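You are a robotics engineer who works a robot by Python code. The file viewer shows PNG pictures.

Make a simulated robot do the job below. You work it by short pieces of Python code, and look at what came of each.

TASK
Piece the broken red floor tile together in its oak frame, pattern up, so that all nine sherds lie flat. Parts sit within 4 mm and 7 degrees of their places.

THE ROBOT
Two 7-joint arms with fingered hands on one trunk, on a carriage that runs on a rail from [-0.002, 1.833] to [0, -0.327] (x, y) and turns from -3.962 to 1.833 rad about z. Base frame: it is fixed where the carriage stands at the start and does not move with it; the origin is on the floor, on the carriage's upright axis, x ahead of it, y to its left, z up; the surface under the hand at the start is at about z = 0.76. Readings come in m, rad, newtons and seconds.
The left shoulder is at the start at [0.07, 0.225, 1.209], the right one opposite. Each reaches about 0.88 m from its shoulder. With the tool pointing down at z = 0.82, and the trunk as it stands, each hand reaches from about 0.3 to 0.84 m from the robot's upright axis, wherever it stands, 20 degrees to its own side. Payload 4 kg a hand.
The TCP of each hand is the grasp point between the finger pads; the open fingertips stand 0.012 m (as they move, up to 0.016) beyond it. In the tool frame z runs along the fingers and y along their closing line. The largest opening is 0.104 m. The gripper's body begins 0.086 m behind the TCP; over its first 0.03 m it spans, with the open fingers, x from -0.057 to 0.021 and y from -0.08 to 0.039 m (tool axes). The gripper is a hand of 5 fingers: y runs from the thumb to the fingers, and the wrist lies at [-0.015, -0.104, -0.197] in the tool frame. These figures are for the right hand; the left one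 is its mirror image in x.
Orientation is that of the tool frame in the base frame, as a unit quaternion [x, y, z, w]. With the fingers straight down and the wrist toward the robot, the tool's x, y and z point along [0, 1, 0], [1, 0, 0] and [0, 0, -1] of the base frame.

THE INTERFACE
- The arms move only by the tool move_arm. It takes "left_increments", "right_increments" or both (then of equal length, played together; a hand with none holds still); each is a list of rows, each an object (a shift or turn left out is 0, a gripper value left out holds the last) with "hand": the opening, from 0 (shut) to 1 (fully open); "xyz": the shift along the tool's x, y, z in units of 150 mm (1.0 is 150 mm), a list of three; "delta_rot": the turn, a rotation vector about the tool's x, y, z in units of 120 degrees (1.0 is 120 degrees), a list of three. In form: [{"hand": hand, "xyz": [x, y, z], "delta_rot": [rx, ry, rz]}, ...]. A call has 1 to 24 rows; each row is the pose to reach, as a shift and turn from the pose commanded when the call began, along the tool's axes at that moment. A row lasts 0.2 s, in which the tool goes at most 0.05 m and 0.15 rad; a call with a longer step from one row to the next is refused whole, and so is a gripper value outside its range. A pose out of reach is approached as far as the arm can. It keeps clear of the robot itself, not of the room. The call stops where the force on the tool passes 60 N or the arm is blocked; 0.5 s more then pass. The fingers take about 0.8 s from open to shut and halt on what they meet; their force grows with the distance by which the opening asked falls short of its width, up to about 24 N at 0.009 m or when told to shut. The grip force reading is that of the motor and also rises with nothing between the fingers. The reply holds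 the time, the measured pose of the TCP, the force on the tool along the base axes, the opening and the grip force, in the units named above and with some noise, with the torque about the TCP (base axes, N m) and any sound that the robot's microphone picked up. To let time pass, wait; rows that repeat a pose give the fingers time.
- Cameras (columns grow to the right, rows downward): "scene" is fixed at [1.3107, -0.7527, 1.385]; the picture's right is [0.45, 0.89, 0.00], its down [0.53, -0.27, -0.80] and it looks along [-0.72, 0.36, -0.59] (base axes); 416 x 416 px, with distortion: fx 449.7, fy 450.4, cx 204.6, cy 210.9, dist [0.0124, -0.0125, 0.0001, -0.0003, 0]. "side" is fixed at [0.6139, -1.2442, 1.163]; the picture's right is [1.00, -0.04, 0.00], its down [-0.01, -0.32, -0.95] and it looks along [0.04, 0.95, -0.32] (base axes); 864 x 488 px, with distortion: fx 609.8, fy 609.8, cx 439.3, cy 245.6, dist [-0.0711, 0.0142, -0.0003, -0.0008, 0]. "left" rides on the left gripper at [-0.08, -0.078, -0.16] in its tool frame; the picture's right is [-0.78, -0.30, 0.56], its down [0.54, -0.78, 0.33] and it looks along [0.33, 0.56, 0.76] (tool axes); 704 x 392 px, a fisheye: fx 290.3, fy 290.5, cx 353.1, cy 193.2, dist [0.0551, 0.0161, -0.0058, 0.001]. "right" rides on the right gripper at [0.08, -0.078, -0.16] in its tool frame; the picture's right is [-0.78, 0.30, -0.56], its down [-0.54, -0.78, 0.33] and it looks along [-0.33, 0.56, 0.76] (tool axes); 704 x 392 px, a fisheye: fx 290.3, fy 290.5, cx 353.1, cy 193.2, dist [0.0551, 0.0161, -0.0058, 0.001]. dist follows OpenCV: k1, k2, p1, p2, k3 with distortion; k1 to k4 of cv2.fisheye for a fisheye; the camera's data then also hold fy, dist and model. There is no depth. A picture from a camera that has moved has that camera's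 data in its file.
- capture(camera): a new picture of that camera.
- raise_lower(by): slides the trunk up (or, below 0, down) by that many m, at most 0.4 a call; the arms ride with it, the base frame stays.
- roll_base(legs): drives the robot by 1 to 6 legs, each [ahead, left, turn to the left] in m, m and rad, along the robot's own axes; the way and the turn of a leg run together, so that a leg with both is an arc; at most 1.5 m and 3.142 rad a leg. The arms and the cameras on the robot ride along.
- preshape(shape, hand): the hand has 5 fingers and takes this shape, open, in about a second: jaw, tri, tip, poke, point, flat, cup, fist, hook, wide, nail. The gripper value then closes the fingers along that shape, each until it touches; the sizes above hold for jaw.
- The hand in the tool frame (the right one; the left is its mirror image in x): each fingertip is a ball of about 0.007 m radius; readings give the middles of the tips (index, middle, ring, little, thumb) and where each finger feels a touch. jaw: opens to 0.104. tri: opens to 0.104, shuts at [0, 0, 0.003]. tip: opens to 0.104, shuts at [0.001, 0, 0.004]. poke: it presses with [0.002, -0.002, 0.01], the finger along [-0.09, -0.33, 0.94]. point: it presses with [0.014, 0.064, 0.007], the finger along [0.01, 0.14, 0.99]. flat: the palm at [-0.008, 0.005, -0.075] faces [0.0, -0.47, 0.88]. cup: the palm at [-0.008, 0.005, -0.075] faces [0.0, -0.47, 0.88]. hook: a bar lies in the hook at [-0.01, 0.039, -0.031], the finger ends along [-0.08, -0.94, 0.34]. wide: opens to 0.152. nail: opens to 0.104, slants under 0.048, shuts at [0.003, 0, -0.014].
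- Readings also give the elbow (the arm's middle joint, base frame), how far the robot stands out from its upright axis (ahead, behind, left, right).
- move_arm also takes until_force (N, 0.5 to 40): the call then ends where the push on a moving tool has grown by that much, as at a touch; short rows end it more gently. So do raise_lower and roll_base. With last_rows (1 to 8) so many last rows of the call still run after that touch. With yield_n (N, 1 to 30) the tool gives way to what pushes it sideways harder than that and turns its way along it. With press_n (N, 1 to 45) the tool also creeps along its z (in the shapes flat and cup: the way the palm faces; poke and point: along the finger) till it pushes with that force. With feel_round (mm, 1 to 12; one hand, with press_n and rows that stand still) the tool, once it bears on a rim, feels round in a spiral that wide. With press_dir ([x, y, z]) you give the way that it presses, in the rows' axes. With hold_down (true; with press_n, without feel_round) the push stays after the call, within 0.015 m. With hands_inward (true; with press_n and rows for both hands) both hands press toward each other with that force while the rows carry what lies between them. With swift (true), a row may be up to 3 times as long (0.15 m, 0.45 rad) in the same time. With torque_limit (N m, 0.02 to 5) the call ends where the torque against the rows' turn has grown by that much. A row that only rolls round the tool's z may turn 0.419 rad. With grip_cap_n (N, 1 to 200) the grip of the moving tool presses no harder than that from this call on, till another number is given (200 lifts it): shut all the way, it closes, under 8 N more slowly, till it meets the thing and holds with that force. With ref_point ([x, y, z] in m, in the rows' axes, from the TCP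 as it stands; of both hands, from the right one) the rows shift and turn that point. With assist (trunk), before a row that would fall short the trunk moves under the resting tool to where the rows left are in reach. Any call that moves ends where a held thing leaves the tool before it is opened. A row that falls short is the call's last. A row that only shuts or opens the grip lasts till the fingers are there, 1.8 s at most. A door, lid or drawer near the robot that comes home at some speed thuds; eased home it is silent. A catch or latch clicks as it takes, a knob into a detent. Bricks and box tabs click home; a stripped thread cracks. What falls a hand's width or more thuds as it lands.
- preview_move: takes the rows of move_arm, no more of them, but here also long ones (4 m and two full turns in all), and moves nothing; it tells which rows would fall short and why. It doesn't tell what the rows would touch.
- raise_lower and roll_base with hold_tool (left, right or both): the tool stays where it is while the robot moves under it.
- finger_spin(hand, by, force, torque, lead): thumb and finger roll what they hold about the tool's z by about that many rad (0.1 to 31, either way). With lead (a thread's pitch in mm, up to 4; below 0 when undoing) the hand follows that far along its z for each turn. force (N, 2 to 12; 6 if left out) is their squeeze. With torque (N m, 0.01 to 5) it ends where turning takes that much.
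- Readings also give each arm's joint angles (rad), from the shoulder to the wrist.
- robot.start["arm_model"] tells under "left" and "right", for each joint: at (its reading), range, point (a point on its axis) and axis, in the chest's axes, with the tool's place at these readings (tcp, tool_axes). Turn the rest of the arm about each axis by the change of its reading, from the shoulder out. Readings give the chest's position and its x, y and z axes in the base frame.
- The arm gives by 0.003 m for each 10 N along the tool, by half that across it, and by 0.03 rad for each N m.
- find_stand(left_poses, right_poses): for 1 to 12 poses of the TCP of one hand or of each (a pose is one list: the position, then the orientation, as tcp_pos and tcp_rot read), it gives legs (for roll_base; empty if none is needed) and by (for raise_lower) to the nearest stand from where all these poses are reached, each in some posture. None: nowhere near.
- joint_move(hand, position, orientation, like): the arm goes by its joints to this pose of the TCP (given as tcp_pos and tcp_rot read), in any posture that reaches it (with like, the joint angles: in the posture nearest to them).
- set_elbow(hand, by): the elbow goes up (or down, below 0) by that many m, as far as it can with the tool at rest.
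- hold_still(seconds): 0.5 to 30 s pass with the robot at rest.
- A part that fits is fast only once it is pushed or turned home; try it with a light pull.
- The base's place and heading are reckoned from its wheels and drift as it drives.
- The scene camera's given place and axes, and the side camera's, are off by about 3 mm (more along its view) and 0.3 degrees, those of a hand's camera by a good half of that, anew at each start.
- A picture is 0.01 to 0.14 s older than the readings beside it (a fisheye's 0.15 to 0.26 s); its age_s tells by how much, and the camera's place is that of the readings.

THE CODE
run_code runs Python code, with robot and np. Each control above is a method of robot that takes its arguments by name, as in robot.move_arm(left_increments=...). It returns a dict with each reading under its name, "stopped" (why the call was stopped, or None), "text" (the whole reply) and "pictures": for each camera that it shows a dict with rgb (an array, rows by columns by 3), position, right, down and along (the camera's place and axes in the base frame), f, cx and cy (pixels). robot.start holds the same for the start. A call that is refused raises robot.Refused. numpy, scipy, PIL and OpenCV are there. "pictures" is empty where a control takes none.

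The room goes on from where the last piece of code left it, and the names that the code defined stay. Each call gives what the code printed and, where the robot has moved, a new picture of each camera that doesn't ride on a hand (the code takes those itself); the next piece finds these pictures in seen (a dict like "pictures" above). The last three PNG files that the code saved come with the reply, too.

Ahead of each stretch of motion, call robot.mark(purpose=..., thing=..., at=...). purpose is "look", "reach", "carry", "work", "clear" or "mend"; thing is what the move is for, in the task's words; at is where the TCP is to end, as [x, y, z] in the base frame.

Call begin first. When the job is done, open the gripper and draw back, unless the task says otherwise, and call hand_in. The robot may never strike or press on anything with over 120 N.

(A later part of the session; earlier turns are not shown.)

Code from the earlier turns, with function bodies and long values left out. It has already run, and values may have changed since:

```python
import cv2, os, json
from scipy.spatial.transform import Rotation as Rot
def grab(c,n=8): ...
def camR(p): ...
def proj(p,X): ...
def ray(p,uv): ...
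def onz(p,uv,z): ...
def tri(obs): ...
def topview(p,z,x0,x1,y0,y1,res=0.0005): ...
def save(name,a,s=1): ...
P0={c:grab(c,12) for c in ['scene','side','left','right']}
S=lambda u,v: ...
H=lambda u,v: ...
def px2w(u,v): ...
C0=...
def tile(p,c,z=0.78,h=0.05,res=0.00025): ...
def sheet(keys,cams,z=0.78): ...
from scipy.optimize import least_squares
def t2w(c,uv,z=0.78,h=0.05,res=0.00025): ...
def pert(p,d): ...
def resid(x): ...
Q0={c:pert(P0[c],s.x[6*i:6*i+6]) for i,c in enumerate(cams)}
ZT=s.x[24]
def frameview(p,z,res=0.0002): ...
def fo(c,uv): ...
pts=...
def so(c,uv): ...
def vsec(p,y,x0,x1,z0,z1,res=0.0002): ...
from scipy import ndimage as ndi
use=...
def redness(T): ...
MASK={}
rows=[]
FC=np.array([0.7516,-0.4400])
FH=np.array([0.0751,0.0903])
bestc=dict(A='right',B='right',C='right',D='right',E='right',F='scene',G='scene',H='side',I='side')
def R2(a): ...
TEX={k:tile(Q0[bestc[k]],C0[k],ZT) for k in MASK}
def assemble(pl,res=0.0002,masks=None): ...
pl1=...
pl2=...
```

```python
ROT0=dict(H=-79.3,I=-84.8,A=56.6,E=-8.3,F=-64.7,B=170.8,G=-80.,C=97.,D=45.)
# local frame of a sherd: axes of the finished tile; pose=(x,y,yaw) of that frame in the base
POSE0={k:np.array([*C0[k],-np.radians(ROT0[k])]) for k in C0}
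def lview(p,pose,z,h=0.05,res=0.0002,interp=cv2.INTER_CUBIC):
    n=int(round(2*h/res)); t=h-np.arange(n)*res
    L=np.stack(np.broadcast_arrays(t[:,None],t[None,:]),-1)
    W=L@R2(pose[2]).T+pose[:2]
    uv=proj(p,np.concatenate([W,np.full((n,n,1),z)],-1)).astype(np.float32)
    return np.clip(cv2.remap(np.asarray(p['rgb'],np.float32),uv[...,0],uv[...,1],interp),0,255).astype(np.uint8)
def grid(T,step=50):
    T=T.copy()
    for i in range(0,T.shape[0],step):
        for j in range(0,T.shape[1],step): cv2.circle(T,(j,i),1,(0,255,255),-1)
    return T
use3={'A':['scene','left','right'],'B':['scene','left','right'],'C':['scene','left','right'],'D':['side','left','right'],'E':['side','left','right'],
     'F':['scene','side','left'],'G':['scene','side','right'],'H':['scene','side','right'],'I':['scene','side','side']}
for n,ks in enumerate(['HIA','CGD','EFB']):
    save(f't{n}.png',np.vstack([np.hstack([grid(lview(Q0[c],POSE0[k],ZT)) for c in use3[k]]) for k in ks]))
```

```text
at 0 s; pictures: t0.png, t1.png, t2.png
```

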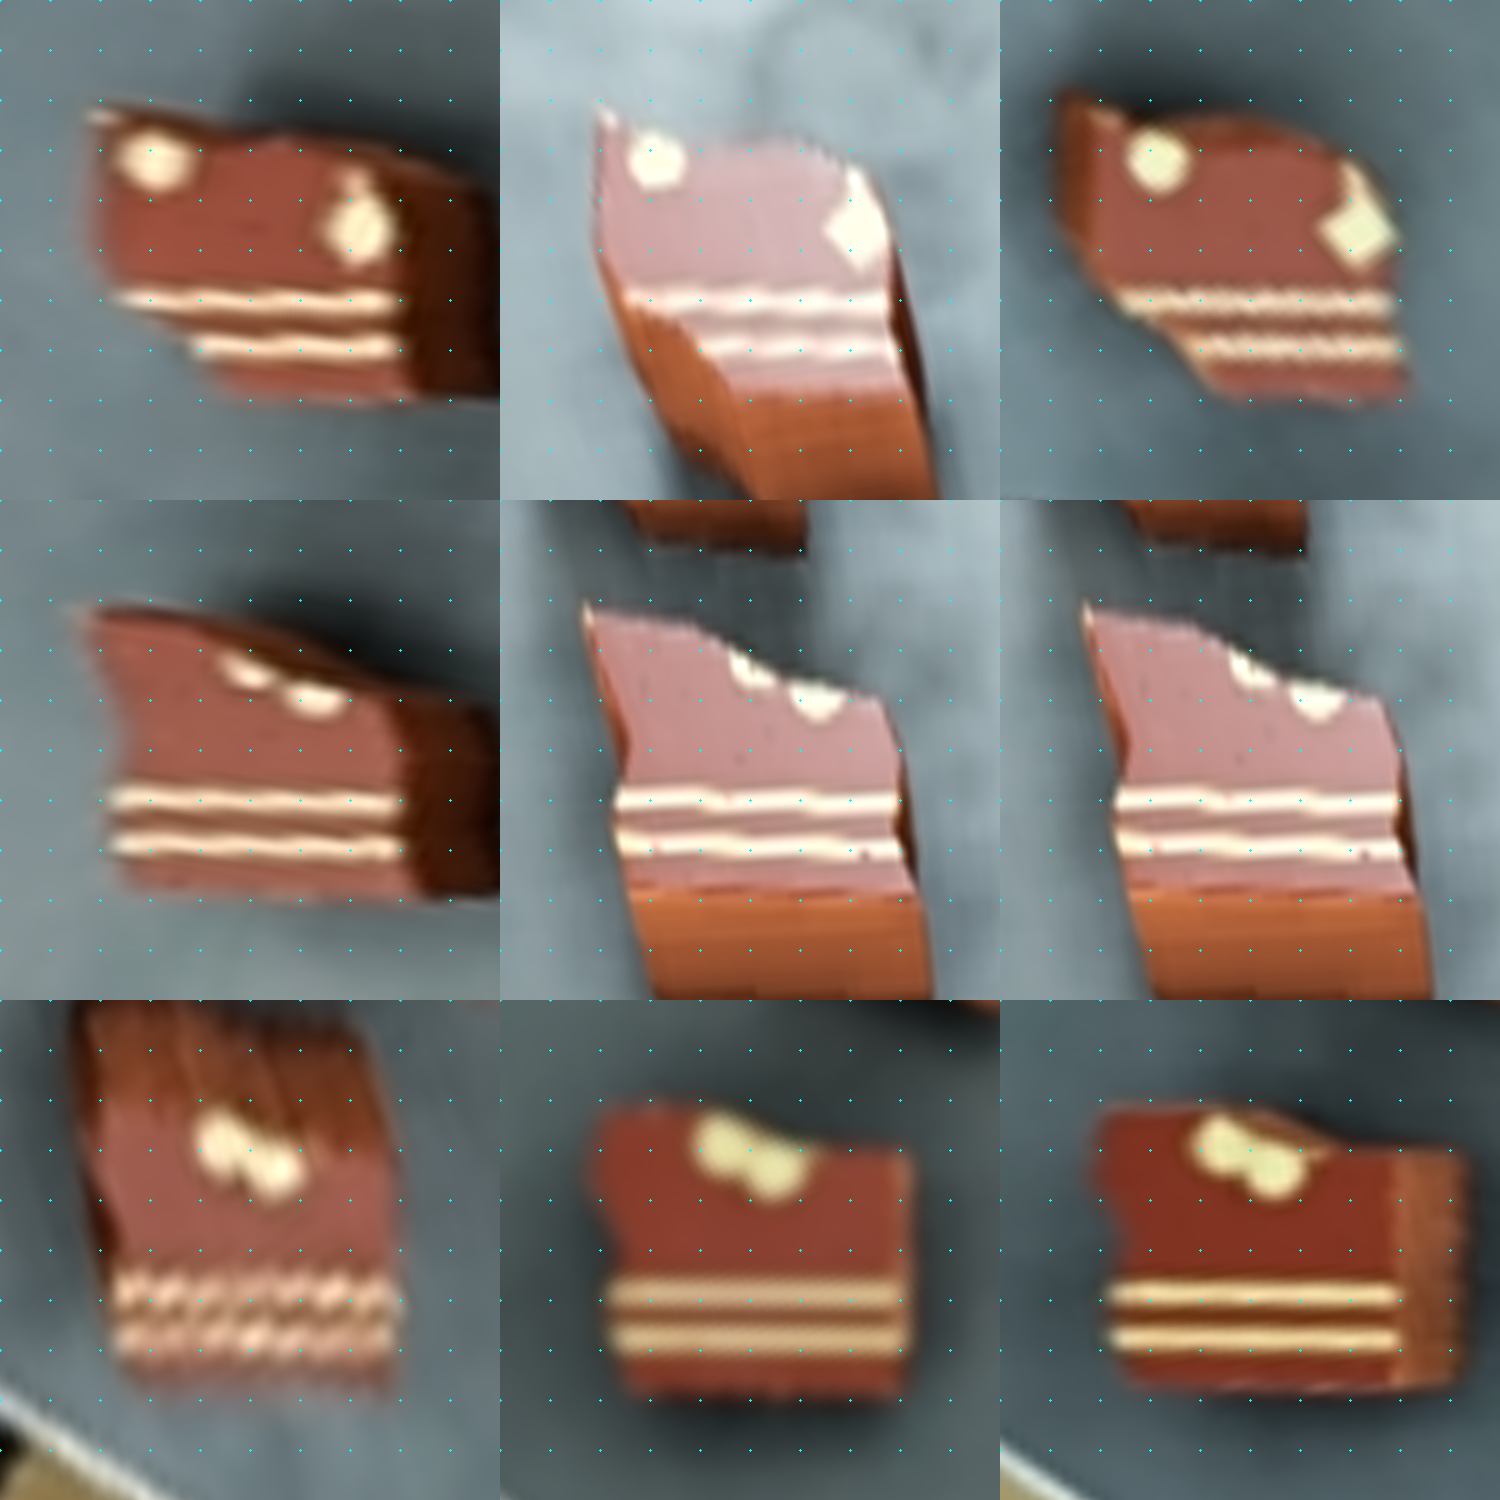

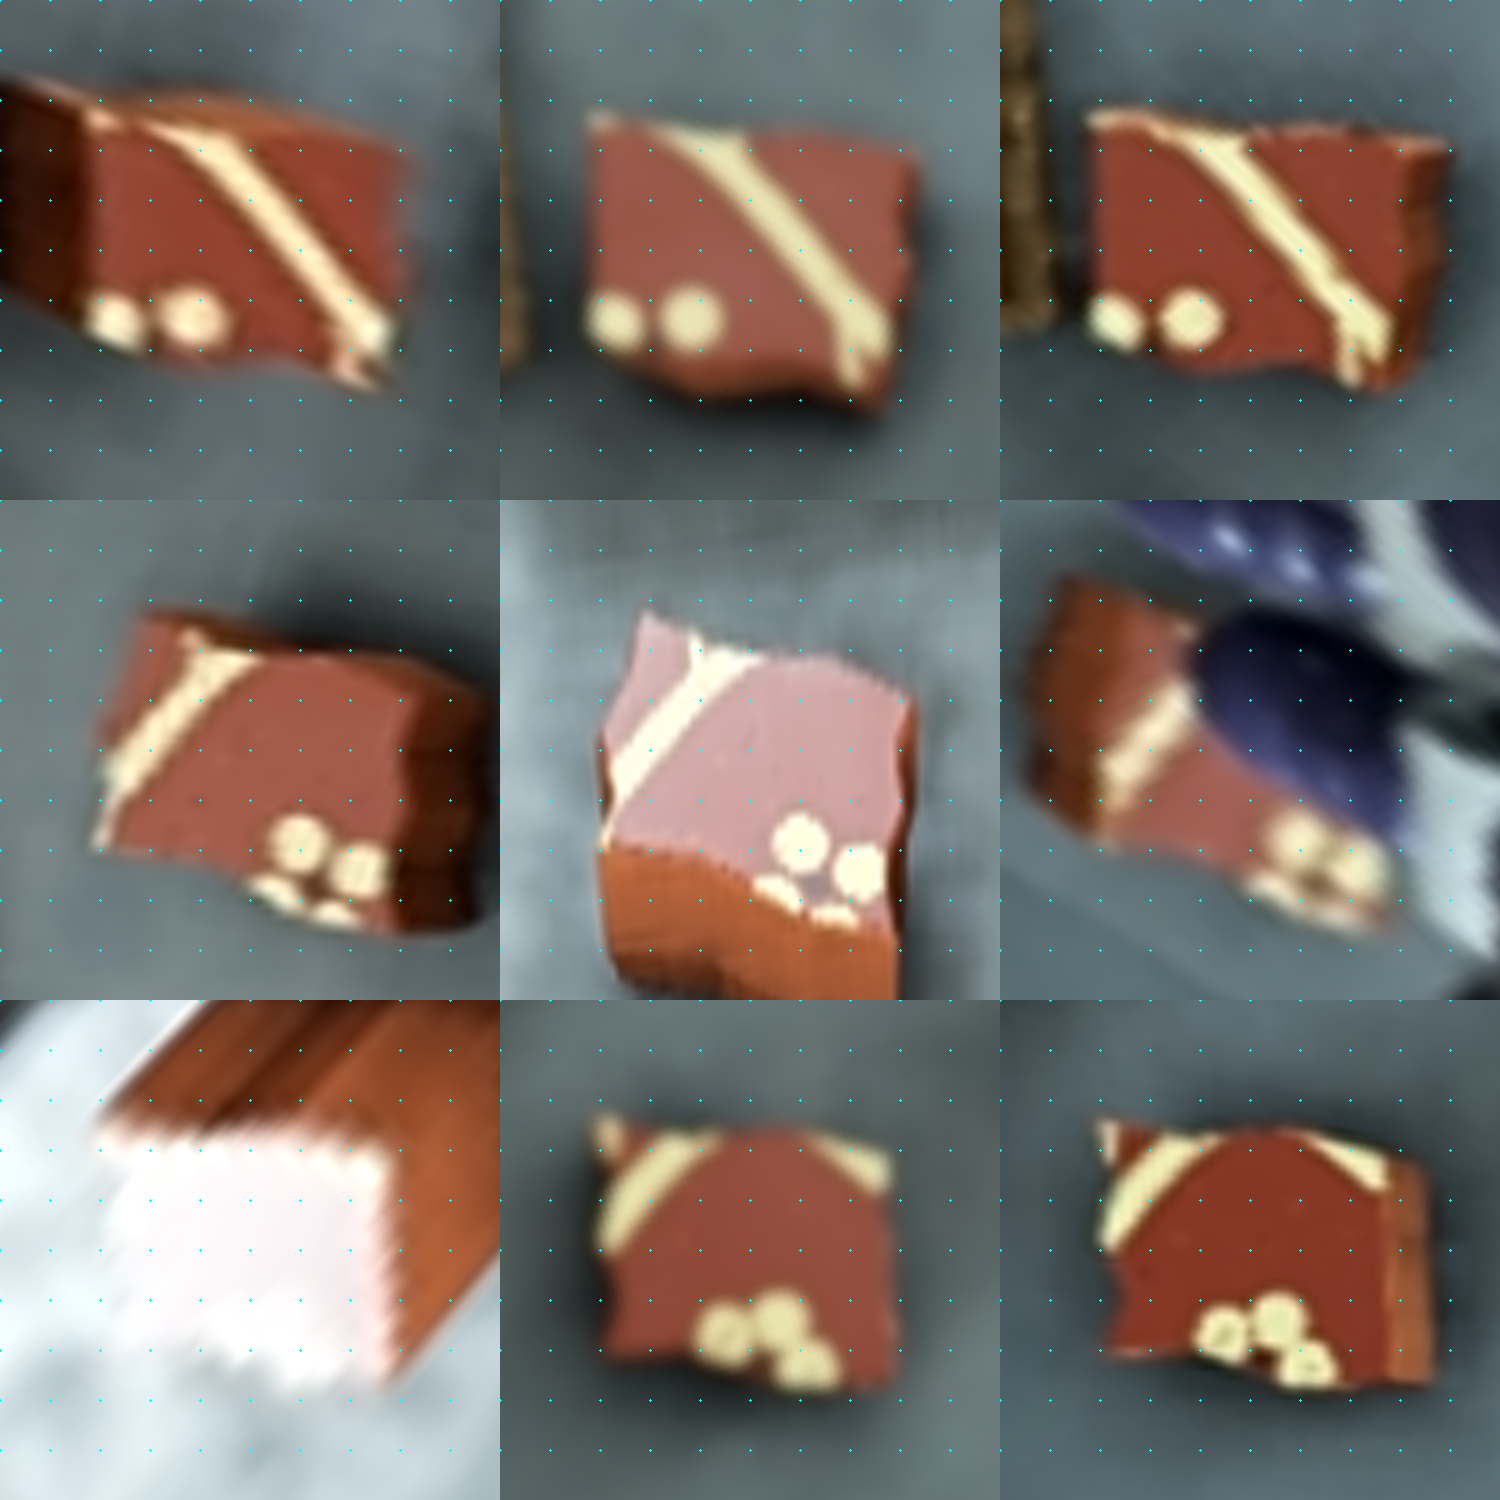

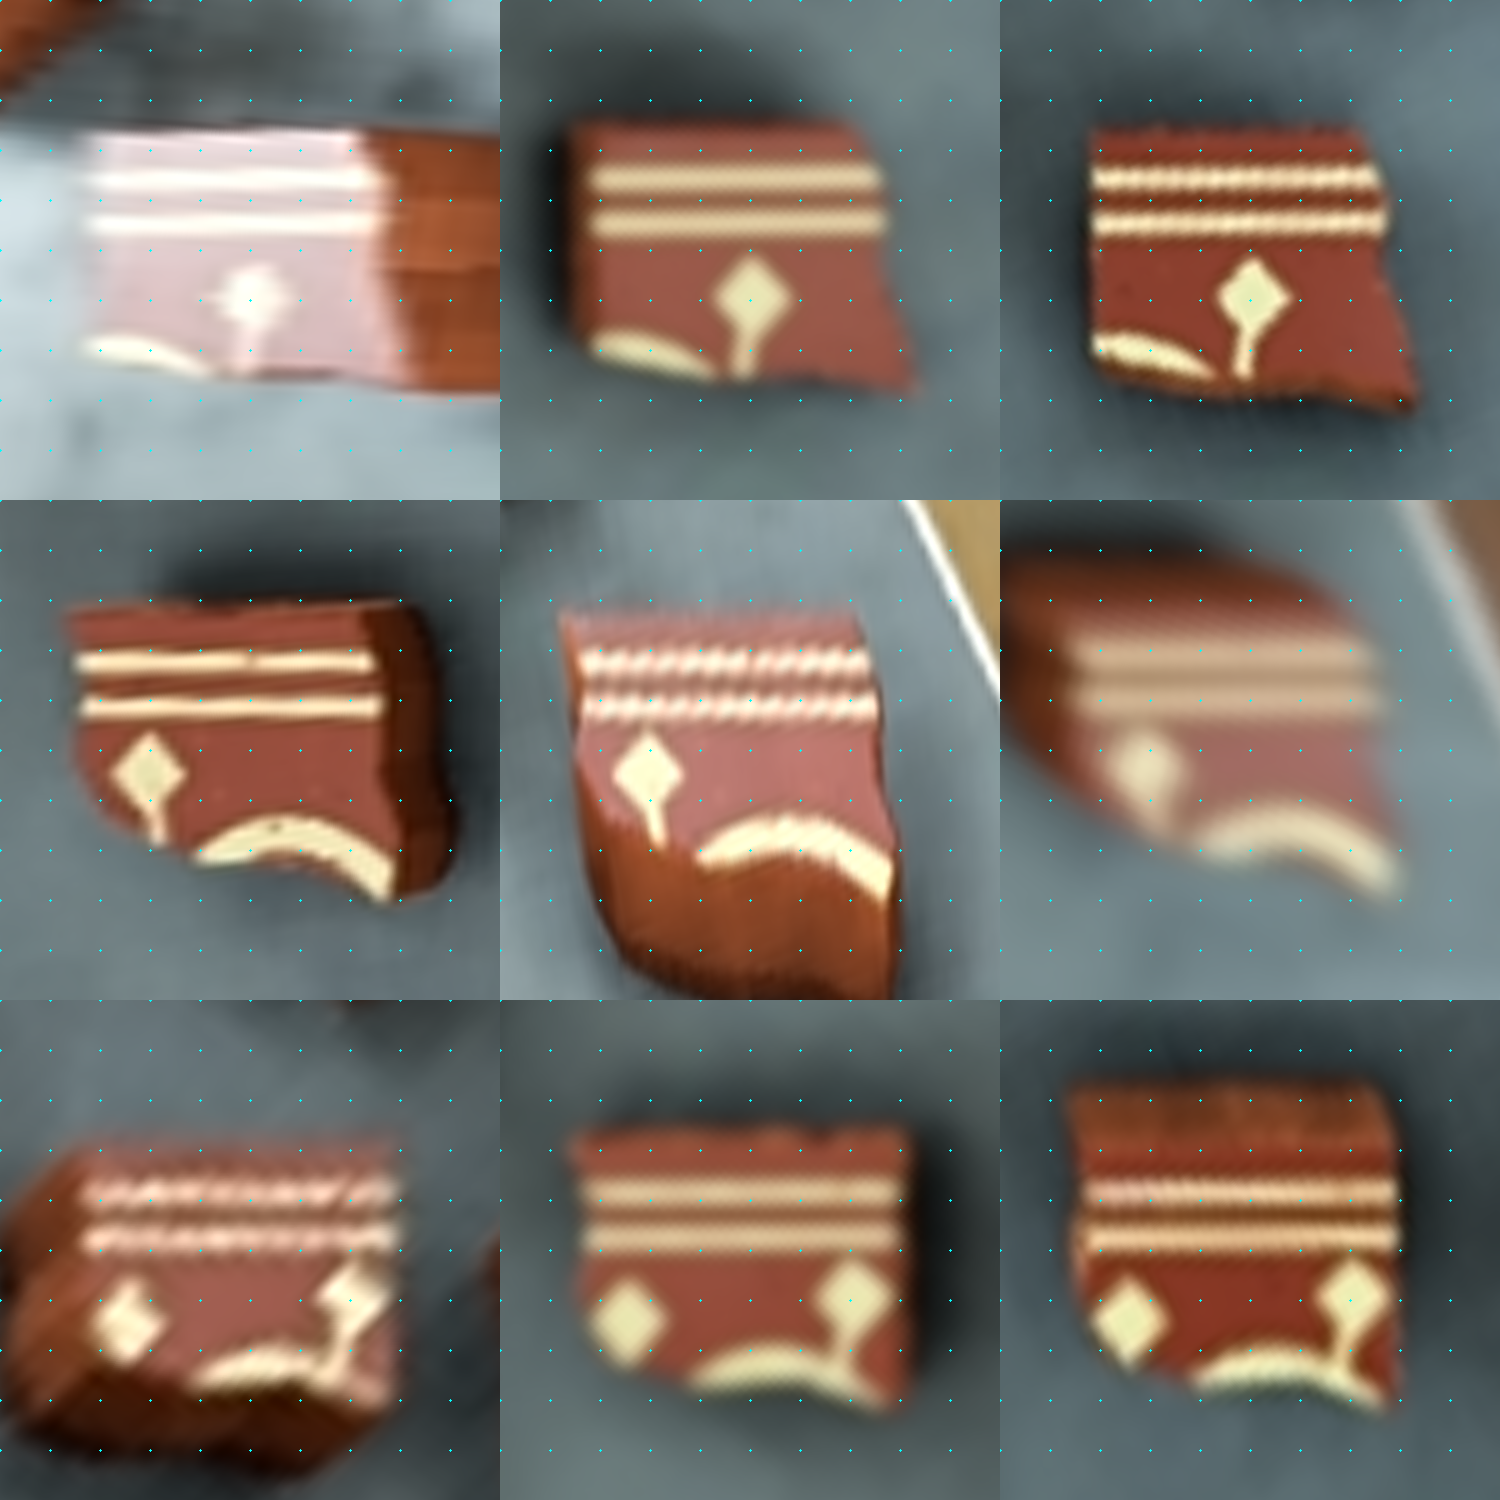

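```python
PX=dict(
H=[(97,107),(140,128),(195,148),(285,140),(350,164),(372,183),(394,233),(388,305),(407,390),(233,390),(190,332),(130,302),(97,262)],
I=[(88,112),(195,128),(270,178),(380,201),(401,258),(394,325),(414,393),(133,390),(115,305),(129,248)],
A=[(108,112),(205,108),(290,150),(397,157),(397,383),(128,383),(112,305),(122,245),(97,175)],
C=[(92,115),(210,138),(305,133),(402,155),(390,220),(405,275),(375,385),(285,360),(200,370),(92,330)],
G=[(143,115),(230,150),(325,158),(408,198),(394,245),(400,305),(385,365),(390,428),(290,410),(205,355),(100,343),(110,295),(103,235),(130,180)],
D=[(100,122),(190,138),(285,126),(388,165),(388,385),(300,385),(205,350),(108,355),(120,300),(104,245),(113,180)],
E=[(93,130),(360,130),(386,200),(378,265),(415,388),(310,372),(215,378),(93,352)],
F=[(70,113),(358,113),(382,200),(378,270),(395,340),(388,400),(290,360),(195,362),(105,315),(75,255),(84,190)],
B=[(72,142),(398,142),(398,415),(290,378),(195,385),(100,345),(80,290),(88,235)])
POLY={k:np.array([(0.05-v*0.0002,0.05-u*0.0002) for u,v in p]) for k,p in PX.items()}
def xf(pose,L): return np.asarray(L)@R2(pose[2]).T+pose[:2]
def ixf(pose,W): return (np.asarray(W)-pose[:2])@R2(pose[2])
def dens(Pg,step=0.002):
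    o=[]
    for a,b in zip(Pg,np.roll(Pg,-1,0)):
        n=max(1,int(np.ceil(np.linalg.norm(b-a)/step))); o+=[a+(b-a)*t for t in np.arange(n)/n]
    return np.array(o)
def sdist(Pg,X):
    a=Pg; b=np.roll(Pg,-1,0); d=b-a
    w=X[:,None,:]-a[None]; t=np.clip((w*d).sum(-1)/(d*d).sum(-1),0,1)
    D=np.linalg.norm(w-t[...,None]*d,axis=-1).min(1)
    c=((a[None,:,1]>X[:,None,1])!=(b[None,:,1]>X[:,None,1]))&(X[:,None,0]<a[None,:,0]+(X[:,None,1]-a[None,:,1])*d[None,:,0]/np.where(np.abs(d[None,:,1])<1e-12,1e-12,d[None,:,1]))
    return np.where(c.sum(1)%2==1,-D,D)
def centroid(Pg):
    a=Pg;b=np.roll(Pg,-1,0);c=a[:,0]*b[:,1]-a[:,1]*b[:,0]
    return ((a+b)*c[:,None]).sum(0)/(3*c.sum())
KEYS='HIACGDEFB'
NB=[('H','I'),('I','A'),('C','G'),('G','D'),('E','F'),('F','B'),('H','C'),('I','G'),('A','D'),('C','E'),('G','F'),('D','B')]
HOME={k:np.array([x,y,0.]) for k,(x,y) in dict(H=(-.046,.059),I=(-.046,0.002),A=(-.047,-.06),C=(0.0,.058),G=(0.003,0),D=(-0.002,-.061),E=(.05,.058),F=(.047,-0.001),B=(.053,-.06)).items()}
def fit_home(HOME,POLY):
    DP={k:dens(POLY[k]) for k in KEYS}
    g=0.001;cl=0.001
    for it in range(4):
        sel={(a,b):sdist(xf(HOME[b],POLY[b]),xf(HOME[a],DP[a]))<(0.005 if it==0 else g+0.0013) for a,b in NB+[(b,a) for a,b in NB]}
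        rim={k:(FH-np.abs(xf(HOME[k],DP[k])))<(0.003 if it==0 else cl+0.0007) for k in KEYS}
        def r(x):
            Hh={k:x[3*i:3*i+3] for i,k in enumerate(KEYS)}; o=[]
            for (a,b),m in sel.items(): o.append(sdist(xf(Hh[b],POLY[b]),xf(Hh[a],DP[a][m]))-x[-2])
            for k in KEYS: o.append(2*((FH-np.abs(xf(Hh[k],DP[k])))[rim[k]]-x[-1]))
            return np.concatenate(o)*1000
        s=least_squares(r,np.r_[np.concatenate([HOME[k] for k in KEYS]),g,cl],loss='soft_l1',f_scale=0.3,x_scale=0.001)
        HOME={k:s.x[3*i:3*i+3] for i,k in enumerate(KEYS)}; g,cl=s.x[-2:]
    print('gap+rimclear sum',2*g+2*cl,'g',g,'cl',cl,'rms',np.sqrt(np.mean(s.fun**2)))
    return HOME
HOME=fit_home(HOME,POLY)
for k in KEYS: print(k,np.round(HOME[k][:2]*1000,1),np.round(np.degrees(HOME[k][2]),1),np.round(centroid(POLY[k])*1000,1))
def draw_home(HOME,POLY,tex=None,res=0.00016):
    xs=np.arange(0.085,-0.085,-res); ys=np.arange(0.1,-0.1,-res)
    G=np.stack(np.broadcast_arrays(xs[:,None],ys[None,:]),-1)
    out=np.zeros(G.shape[:2]+(3,),np.uint8)
    top=lambda W:np.round(np.c_[(0.1-W[:,1])/res,(0.085-W[:,0])/res]*16).astype(np.int32)
    for k in HOME:
        m=np.zeros(G.shape[:2],np.uint8); cv2.fillPoly(m,[top(xf(HOME[k],POLY[k]))],1,shift=4)
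        L=ixf(HOME[k],G); T=tex[k]
        out[m>0]=cv2.remap(T,((0.05-L[...,1])/0.0002).astype(np.float32),((0.05-L[...,0])/0.0002).astype(np.float32),cv2.INTER_LINEAR)[m>0]
    cv2.polylines(out,[top(np.array([[1,1],[1,-1],[-1,-1],[-1,1]])*FH)],True,(0,255,0),1,shift=4)
    return out
bestc['H']='right'
TX0={k:lview(Q0[bestc[k]],POSE0[k],ZT) for k in KEYS}
save('home.png',draw_home(HOME,POLY,TX0))
```

```text
gap+rimclear sum 0.004392676810011939 g 0.009165058208460784 cl -0.006968719803454814 rms 0.7168657097003565
H [-53.9  66.7] -0.3 [-1.3 -0.5]
I [-53.8   3.3] 0.8 [-4.4  0.7]
A [-55.5 -67.8] 0.1 [-0.9  0.3]
C [-0.4 65.8] -1.3 [0.4 1.1]
G [ 0.1 -1.6] 0.2 [-4.  -1.7]
D [  1.2 -69.6] -2.9 [-0.4 -0.2]
E [56.8 66.7] -2.5 [-0.8  1.6]
F [54.5 -0.7] -0.9 [2.5 2.3]
B [ 60.5 -67.8] -0.0 [-2.1  0.6]
at 0 s; pictures: home.png
```

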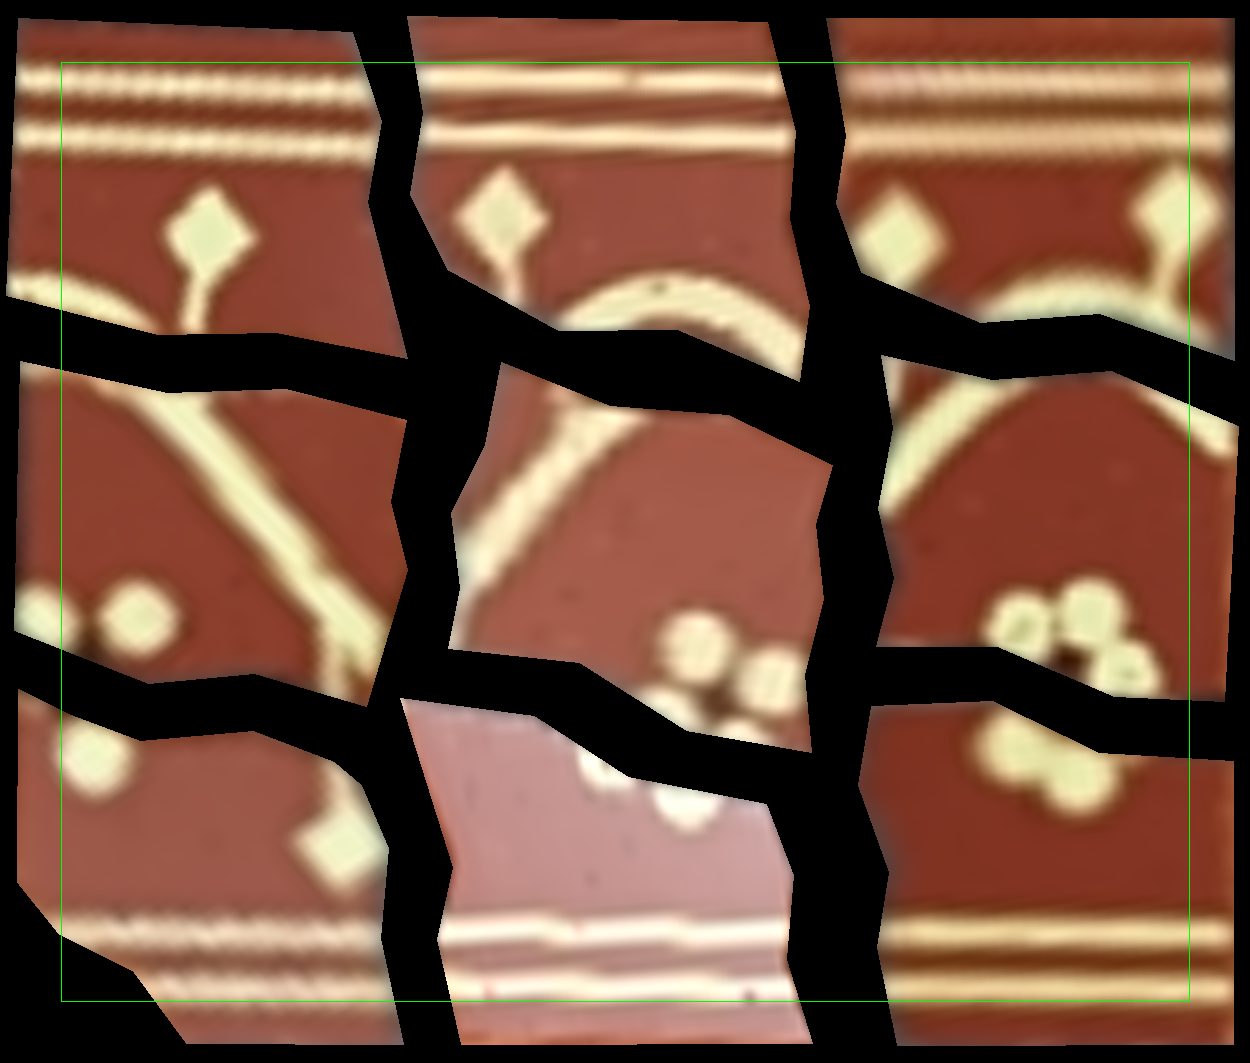

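```python
HOME={k:np.array([x,y,0.]) for k,(x,y) in dict(H=(-.046,.059),I=(-.046,0.003),A=(-.0475,-.06),C=(0.0,.058),G=(0.0005,-0.0016),D=(0.001,-.0615),E=(.05,.058),F=(.047,-0.001),B=(.0525,-.06)).items()}
def fit_home(HOME,POLY,ratio=1.0):
    DP={k:dens(POLY[k]) for k in KEYS}
    g=0.001
    for it in range(4):
        sel={(a,b):sdist(xf(HOME[b],POLY[b]),xf(HOME[a],DP[a]))<(0.003 if it==0 else g+0.001) for a,b in NB+[(b,a) for a,b in NB]}
        rim={k:(FH-np.abs(xf(HOME[k],DP[k])))<(0.0025 if it==0 else g*ratio+0.0007) for k in KEYS}
        def r(x):
            Hh={k:x[3*i:3*i+3] for i,k in enumerate(KEYS)}; o=[]
            for (a,b),m in sel.items(): o.append(sdist(xf(Hh[b],POLY[b]),xf(Hh[a],DP[a][m]))-x[-1])
            for k in KEYS: o.append(2*((FH-np.abs(xf(Hh[k],DP[k])))[rim[k]]-x[-1]*ratio))
            return np.concatenate(o)*1000
        s=least_squares(r,np.r_[np.concatenate([HOME[k] for k in KEYS]),g],loss='soft_l1',f_scale=0.3,x_scale=0.001)
        HOME={k:s.x[3*i:3*i+3] for i,k in enumerate(KEYS)}; g=s.x[-1]
    print('g',g,'rms',np.sqrt(np.mean(s.fun**2)))
    return HOME
HOME=fit_home(HOME,POLY)
for k in KEYS: print(k,np.round(HOME[k][:2]*1000,1),np.round(np.degrees(HOME[k][2]),1),np.round(centroid(POLY[k])*1000,1))
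save('home.png',draw_home(HOME,POLY,TX0))
save('room.png',topview(Q0['scene'],0.76,0.3,1.0,-1.1,0.0,0.001))
save('side2.png',Q0['side']['rgb'],1.8)
```

```text
g 0.0011242848099576046 rms 0.6646617146523401
H [-45.  59.] -2.0 [-1.3 -0.5]
I [-45.7   4.2] 0.5 [-4.4  0.7]
A [-47.3 -59.8] 0.0 [-0.9  0.3]
C [ 0.8 57.6] -0.3 [0.4 1.1]
G [ 0.  -1.5] -0.8 [-4.  -1.7]
D [  1.2 -61.5] -3.1 [-0.4 -0.2]
E [49.9 58.1] -0.2 [-0.8  1.6]
F [46.5 -1.1] -0.2 [2.5 2.3]
B [ 52.3 -59.7] -0.1 [-2.1  0.6]
at 0 s; pictures: home.png, room.png, side2.png
```

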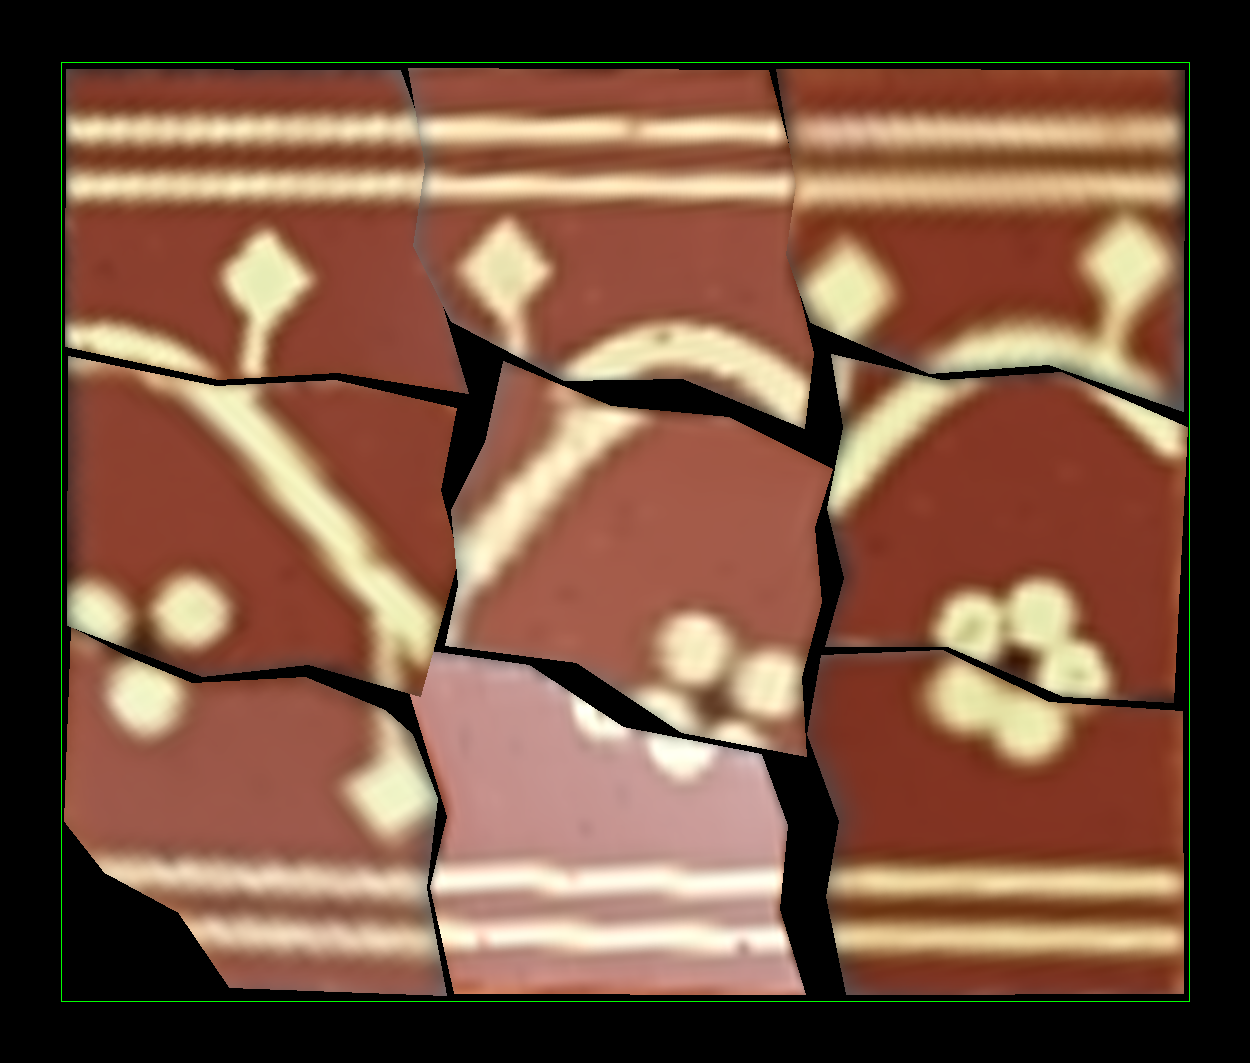

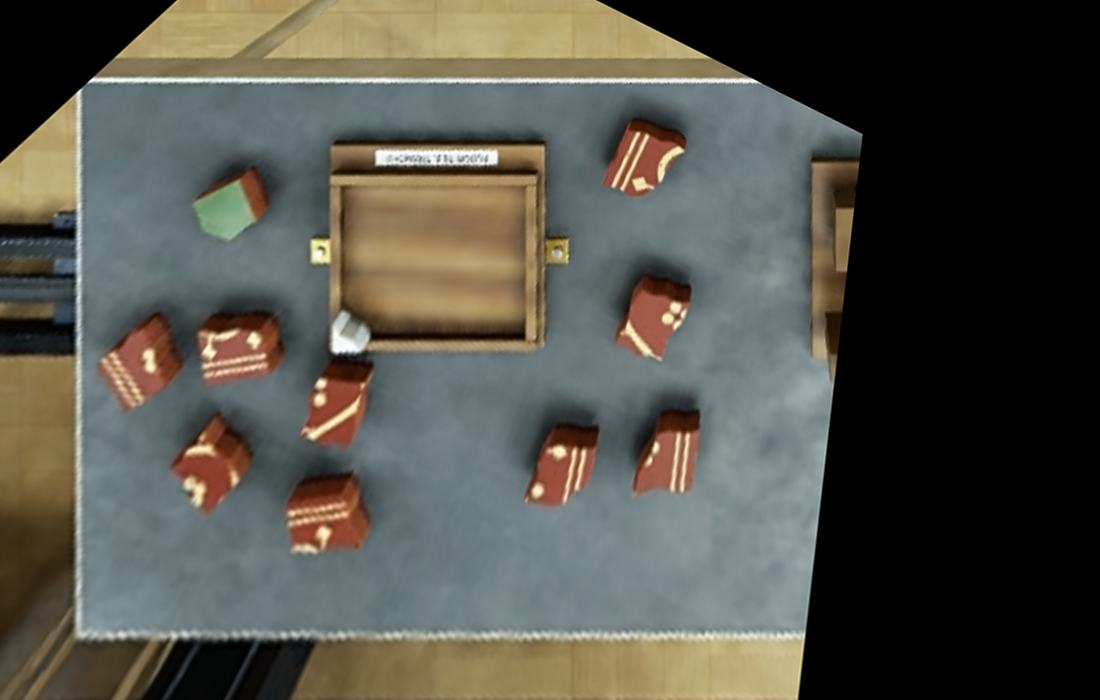

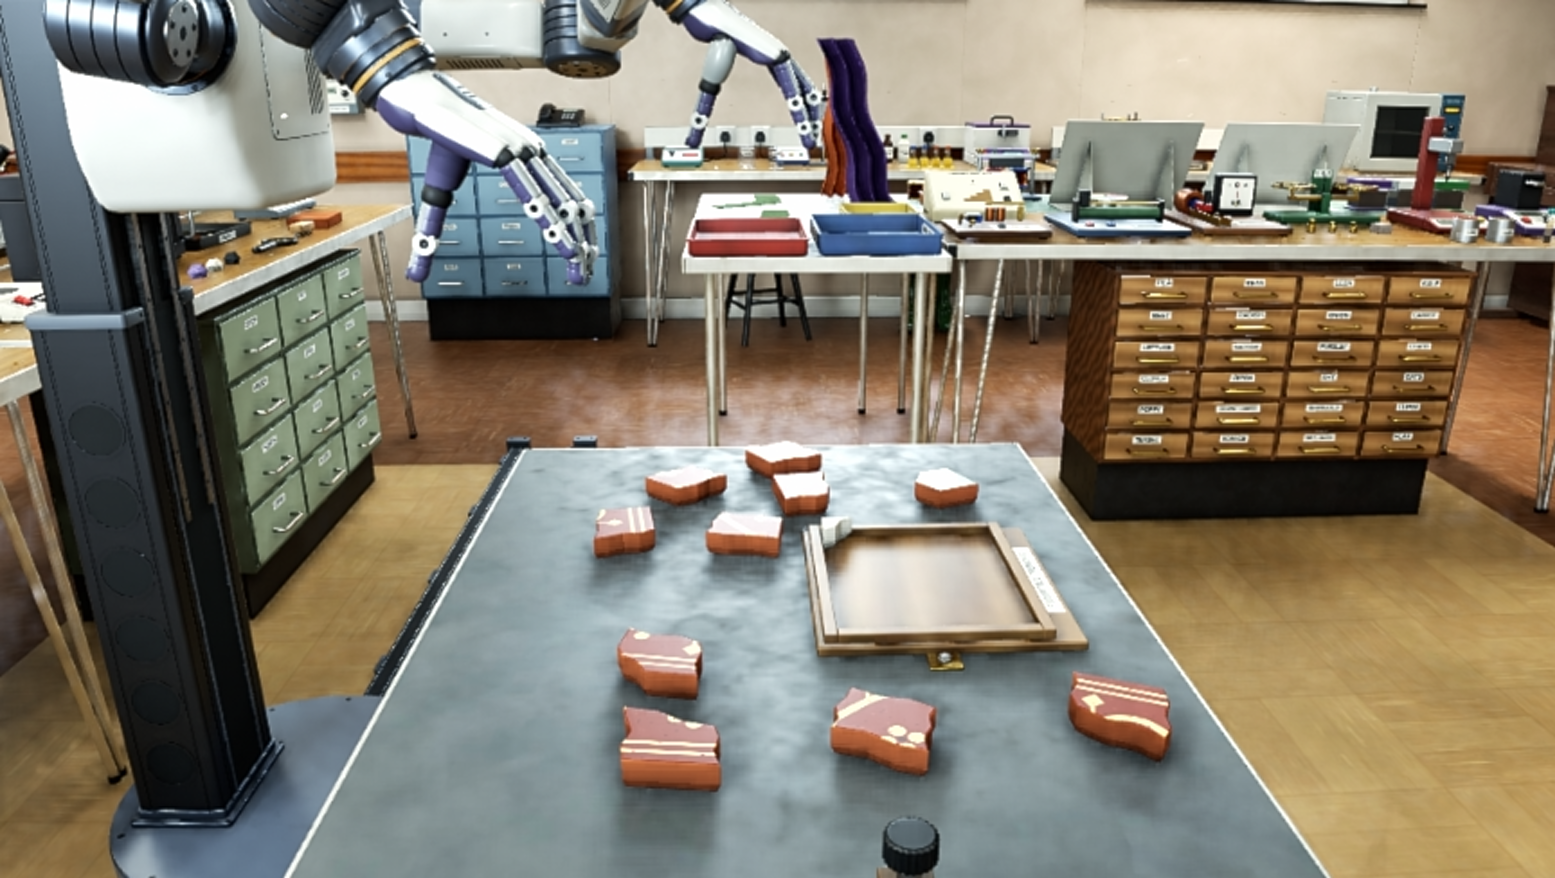

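```python
for k in 'FGI':
    ROT0[k]+=180; POSE0[k][2]-=np.pi; POLY[k]=-POLY[k]
TX0={k:lview(Q0[bestc[k]],POSE0[k],ZT) for k in KEYS}
KEYS='HFACGDEIB'
NB=[('H','F'),('F','A'),('C','G'),('G','D'),('E','I'),('I','B'),('H','C'),('F','G'),('A','D'),('C','E'),('G','I'),('D','B'),('C','F'),('E','G'),('G','A'),('I','D')]
HOME['F']=np.array([-0.0465,-0.001,0]);HOME['I']=np.array([0.0457,0.0,0]);HOME['G']=np.array([0,-0.003,0.0])
HOME=fit_home(HOME,POLY)
for k in KEYS: print(k,np.round(HOME[k][:2]*1000,1),np.round(np.degrees(HOME[k][2]),1),np.round(centroid(POLY[k])*1000,1))
save('home.png',draw_home(HOME,POLY,TX0))
```

```text
g 0.0014221943995871148 rms 0.4146672199268907
H [-45.5  58.2] -0.1 [-1.3 -0.5]
F [-46.2   2.5] -0.1 [-2.5 -2.3]
A [-47.2 -59.4] 0.3 [-0.9  0.3]
C [ 0.2 57.5] -0.9 [0.4 1.1]
G [-2.  -2.7] 0.4 [4.  1.7]
D [  1.3 -60.9] -2.5 [-0.4 -0.2]
E [49.6 57.5] -0.0 [-0.8  1.6]
I [45.4  0.5] 0.7 [ 4.4 -0.7]
B [ 52.1 -59.3] -0.0 [-2.1  0.6]
at 0 s; pictures: home.png
```

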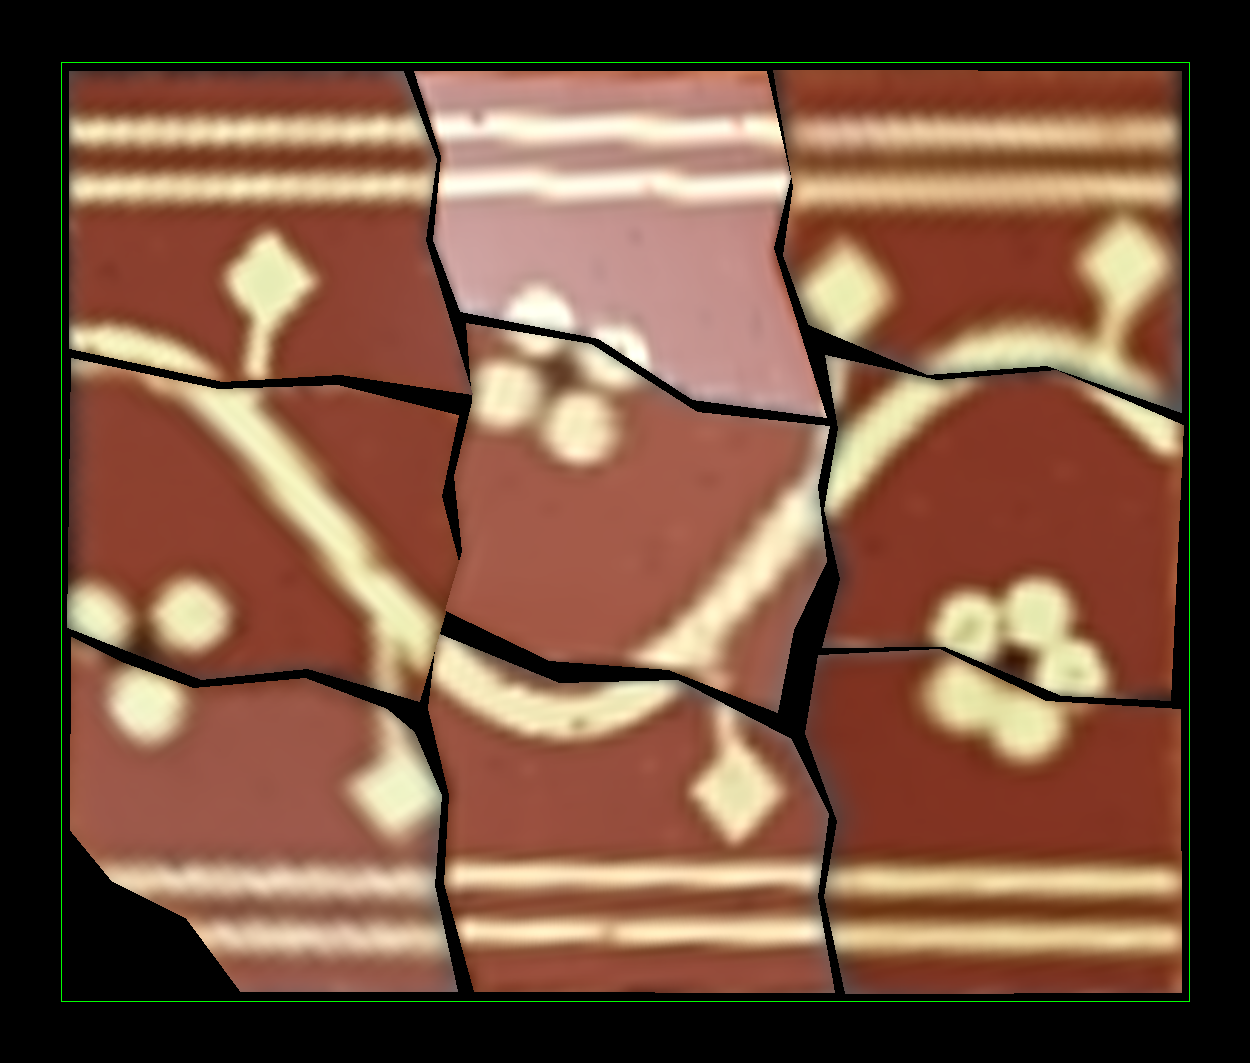

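```python
def toolR(yaw):
    c,s=np.cos(yaw),np.sin(yaw)
    return np.array([[-s,c,0],[c,s,0],[0,0,-1.]])  # columns: tool x,y,z
AM=robot.start['arm_model']['right']
AT=np.array(AM['at']);RG=np.array(AM['range']);PT=np.array(AM['point']);AX=np.array(AM['axis']);AX/=np.linalg.norm(AX,axis=1)[:,None]
T0=np.array(AM['tcp']);TA=np.array(AM['tool_axes']).T
def fk(q):
    R=np.eye(3);t=np.zeros(3);pts=[]
    for i in range(7):
        pts.append(R@PT[i]+t)
        Ri=Rot.from_rotvec(AX[i]*(q[i]-AT[i])).as_matrix()
        t=t+R@(PT[i]-Ri@PT[i]);R=R@Ri
    return R@T0+t,R@TA,np.array(pts)
PLACE_YAW=dict(F=90,H=0,A=0,E=0,B=90,I=0,C=90,D=90,G=90)
poses=[];names=[]
for k,py in PLACE_YAW.items():
    ky=np.radians(py)+POSE0[k][2]-HOME[k][2]; ky=(ky+np.pi)%(2*np.pi)-np.pi
    poses.append([*POSE0[k][:2],0.783,*Rot.from_matrix(toolR(ky)).as_quat()]);names.append((k,'pick',round(np.degrees(ky))))
    poses.append([*(FC+HOME[k][:2]),0.79,*Rot.from_matrix(toolR(np.radians(py))).as_quat()]);names.append((k,'place',py))
W=[np.array(p[:3])+Rot.from_quat(p[3:]).apply([-0.015,-0.104,-0.197]) for p in poses]
print(fk(AT)[2], np.linalg.norm(PT[3]-PT[1]),np.linalg.norm(PT[5]-PT[3]))
for hd in [20,30,40,50,60]:
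  for zs in [1.21,1.13,1.08]:
    sh=np.r_[np.array([0,-0.327])+R2(np.radians(hd))@np.array([0.07,-0.225]),zs]
    d=[np.linalg.norm(w-sh) for w in W]
    print(hd,zs,round(min(d),3),names[np.argmin(d)],round(max(d),3),names[np.argmax(d)])
print(names)
sel=[0,1,4,6,7,8,9,10,11,2,15,16]
r=robot.find_stand(right_poses=[[float(v) for v in poses[i]] for i in sel]); print(r['text'])
```

```text
[[ 0.07   -0.155   0.    ]
 [ 0.07   -0.225   0.    ]
 [ 0.0864 -0.2811  0.0836]
 [ 0.14   -0.4209  0.2696]
 [ 0.2081 -0.4444  0.1942]
 [ 0.3298 -0.4641  0.0148]
 [ 0.3628 -0.4642 -0.0291]] 0.34053042448509646 0.3206451621340949
20 1.21 0.377 ('E', 'pick', 8) 0.717 ('B', 'place', 90)
20 1.13 0.335 ('E', 'pick', 8) 0.697 ('B', 'place', 90)
20 1.08 0.315 ('E', 'pick', 8) 0.688 ('B', 'place', 90)
30 1.21 0.346 ('E', 'pick', 8) 0.693 ('B', 'place', 90)
30 1.13 0.299 ('E', 'pick', 8) 0.671 ('B', 'place', 90)
30 1.08 0.278 ('E', 'pick', 8) 0.663 ('B', 'place', 90)
40 1.21 0.32 ('E', 'pick', 8) 0.676 ('B', 'place', 90)
40 1.13 0.268 ('E', 'pick', 8) 0.654 ('B', 'place', 90)
40 1.08 0.244 ('E', 'pick', 8) 0.645 ('B', 'place', 90)
50 1.21 0.3 ('E', 'pick', 8) 0.668 ('B', 'place', 90)
50 1.13 0.244 ('E', 'pick', 8) 0.645 ('B', 'place', 90)
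50 1.08 0.216 ('E', 'pick', 8) 0.636 ('B', 'place', 90)
60 1.21 0.287 ('E', 'pick', 8) 0.669 ('B', 'place', 90)
60 1.13 0.229 ('E', 'pick', 8) 0.646 ('B', 'place', 90)
60 1.08 0.199 ('E', 'pick', 8) 0.637 ('B', 'place', 90)
[('F', 'pick', -25), ('F', 'place', 90), ('H', 'pick', 79), ('H', 'place', 0), ('A', 'pick', -57), ('A', 'place', 0), ('E', 'pick', 8), ('E', 'place', 0), ('B', 'pick', -81), ('B', 'place', 90), ('I', 'pick', -96), ('I', 'place', 0), ('C', 'pick', -6), ('C', 'place', 90), ('D', 'pick', 48), ('D', 'place', 90), ('G', 'pick', -10), ('G', 'place', 90)]
legs: None
by: None
at 0 s; pictures: scene, side
```

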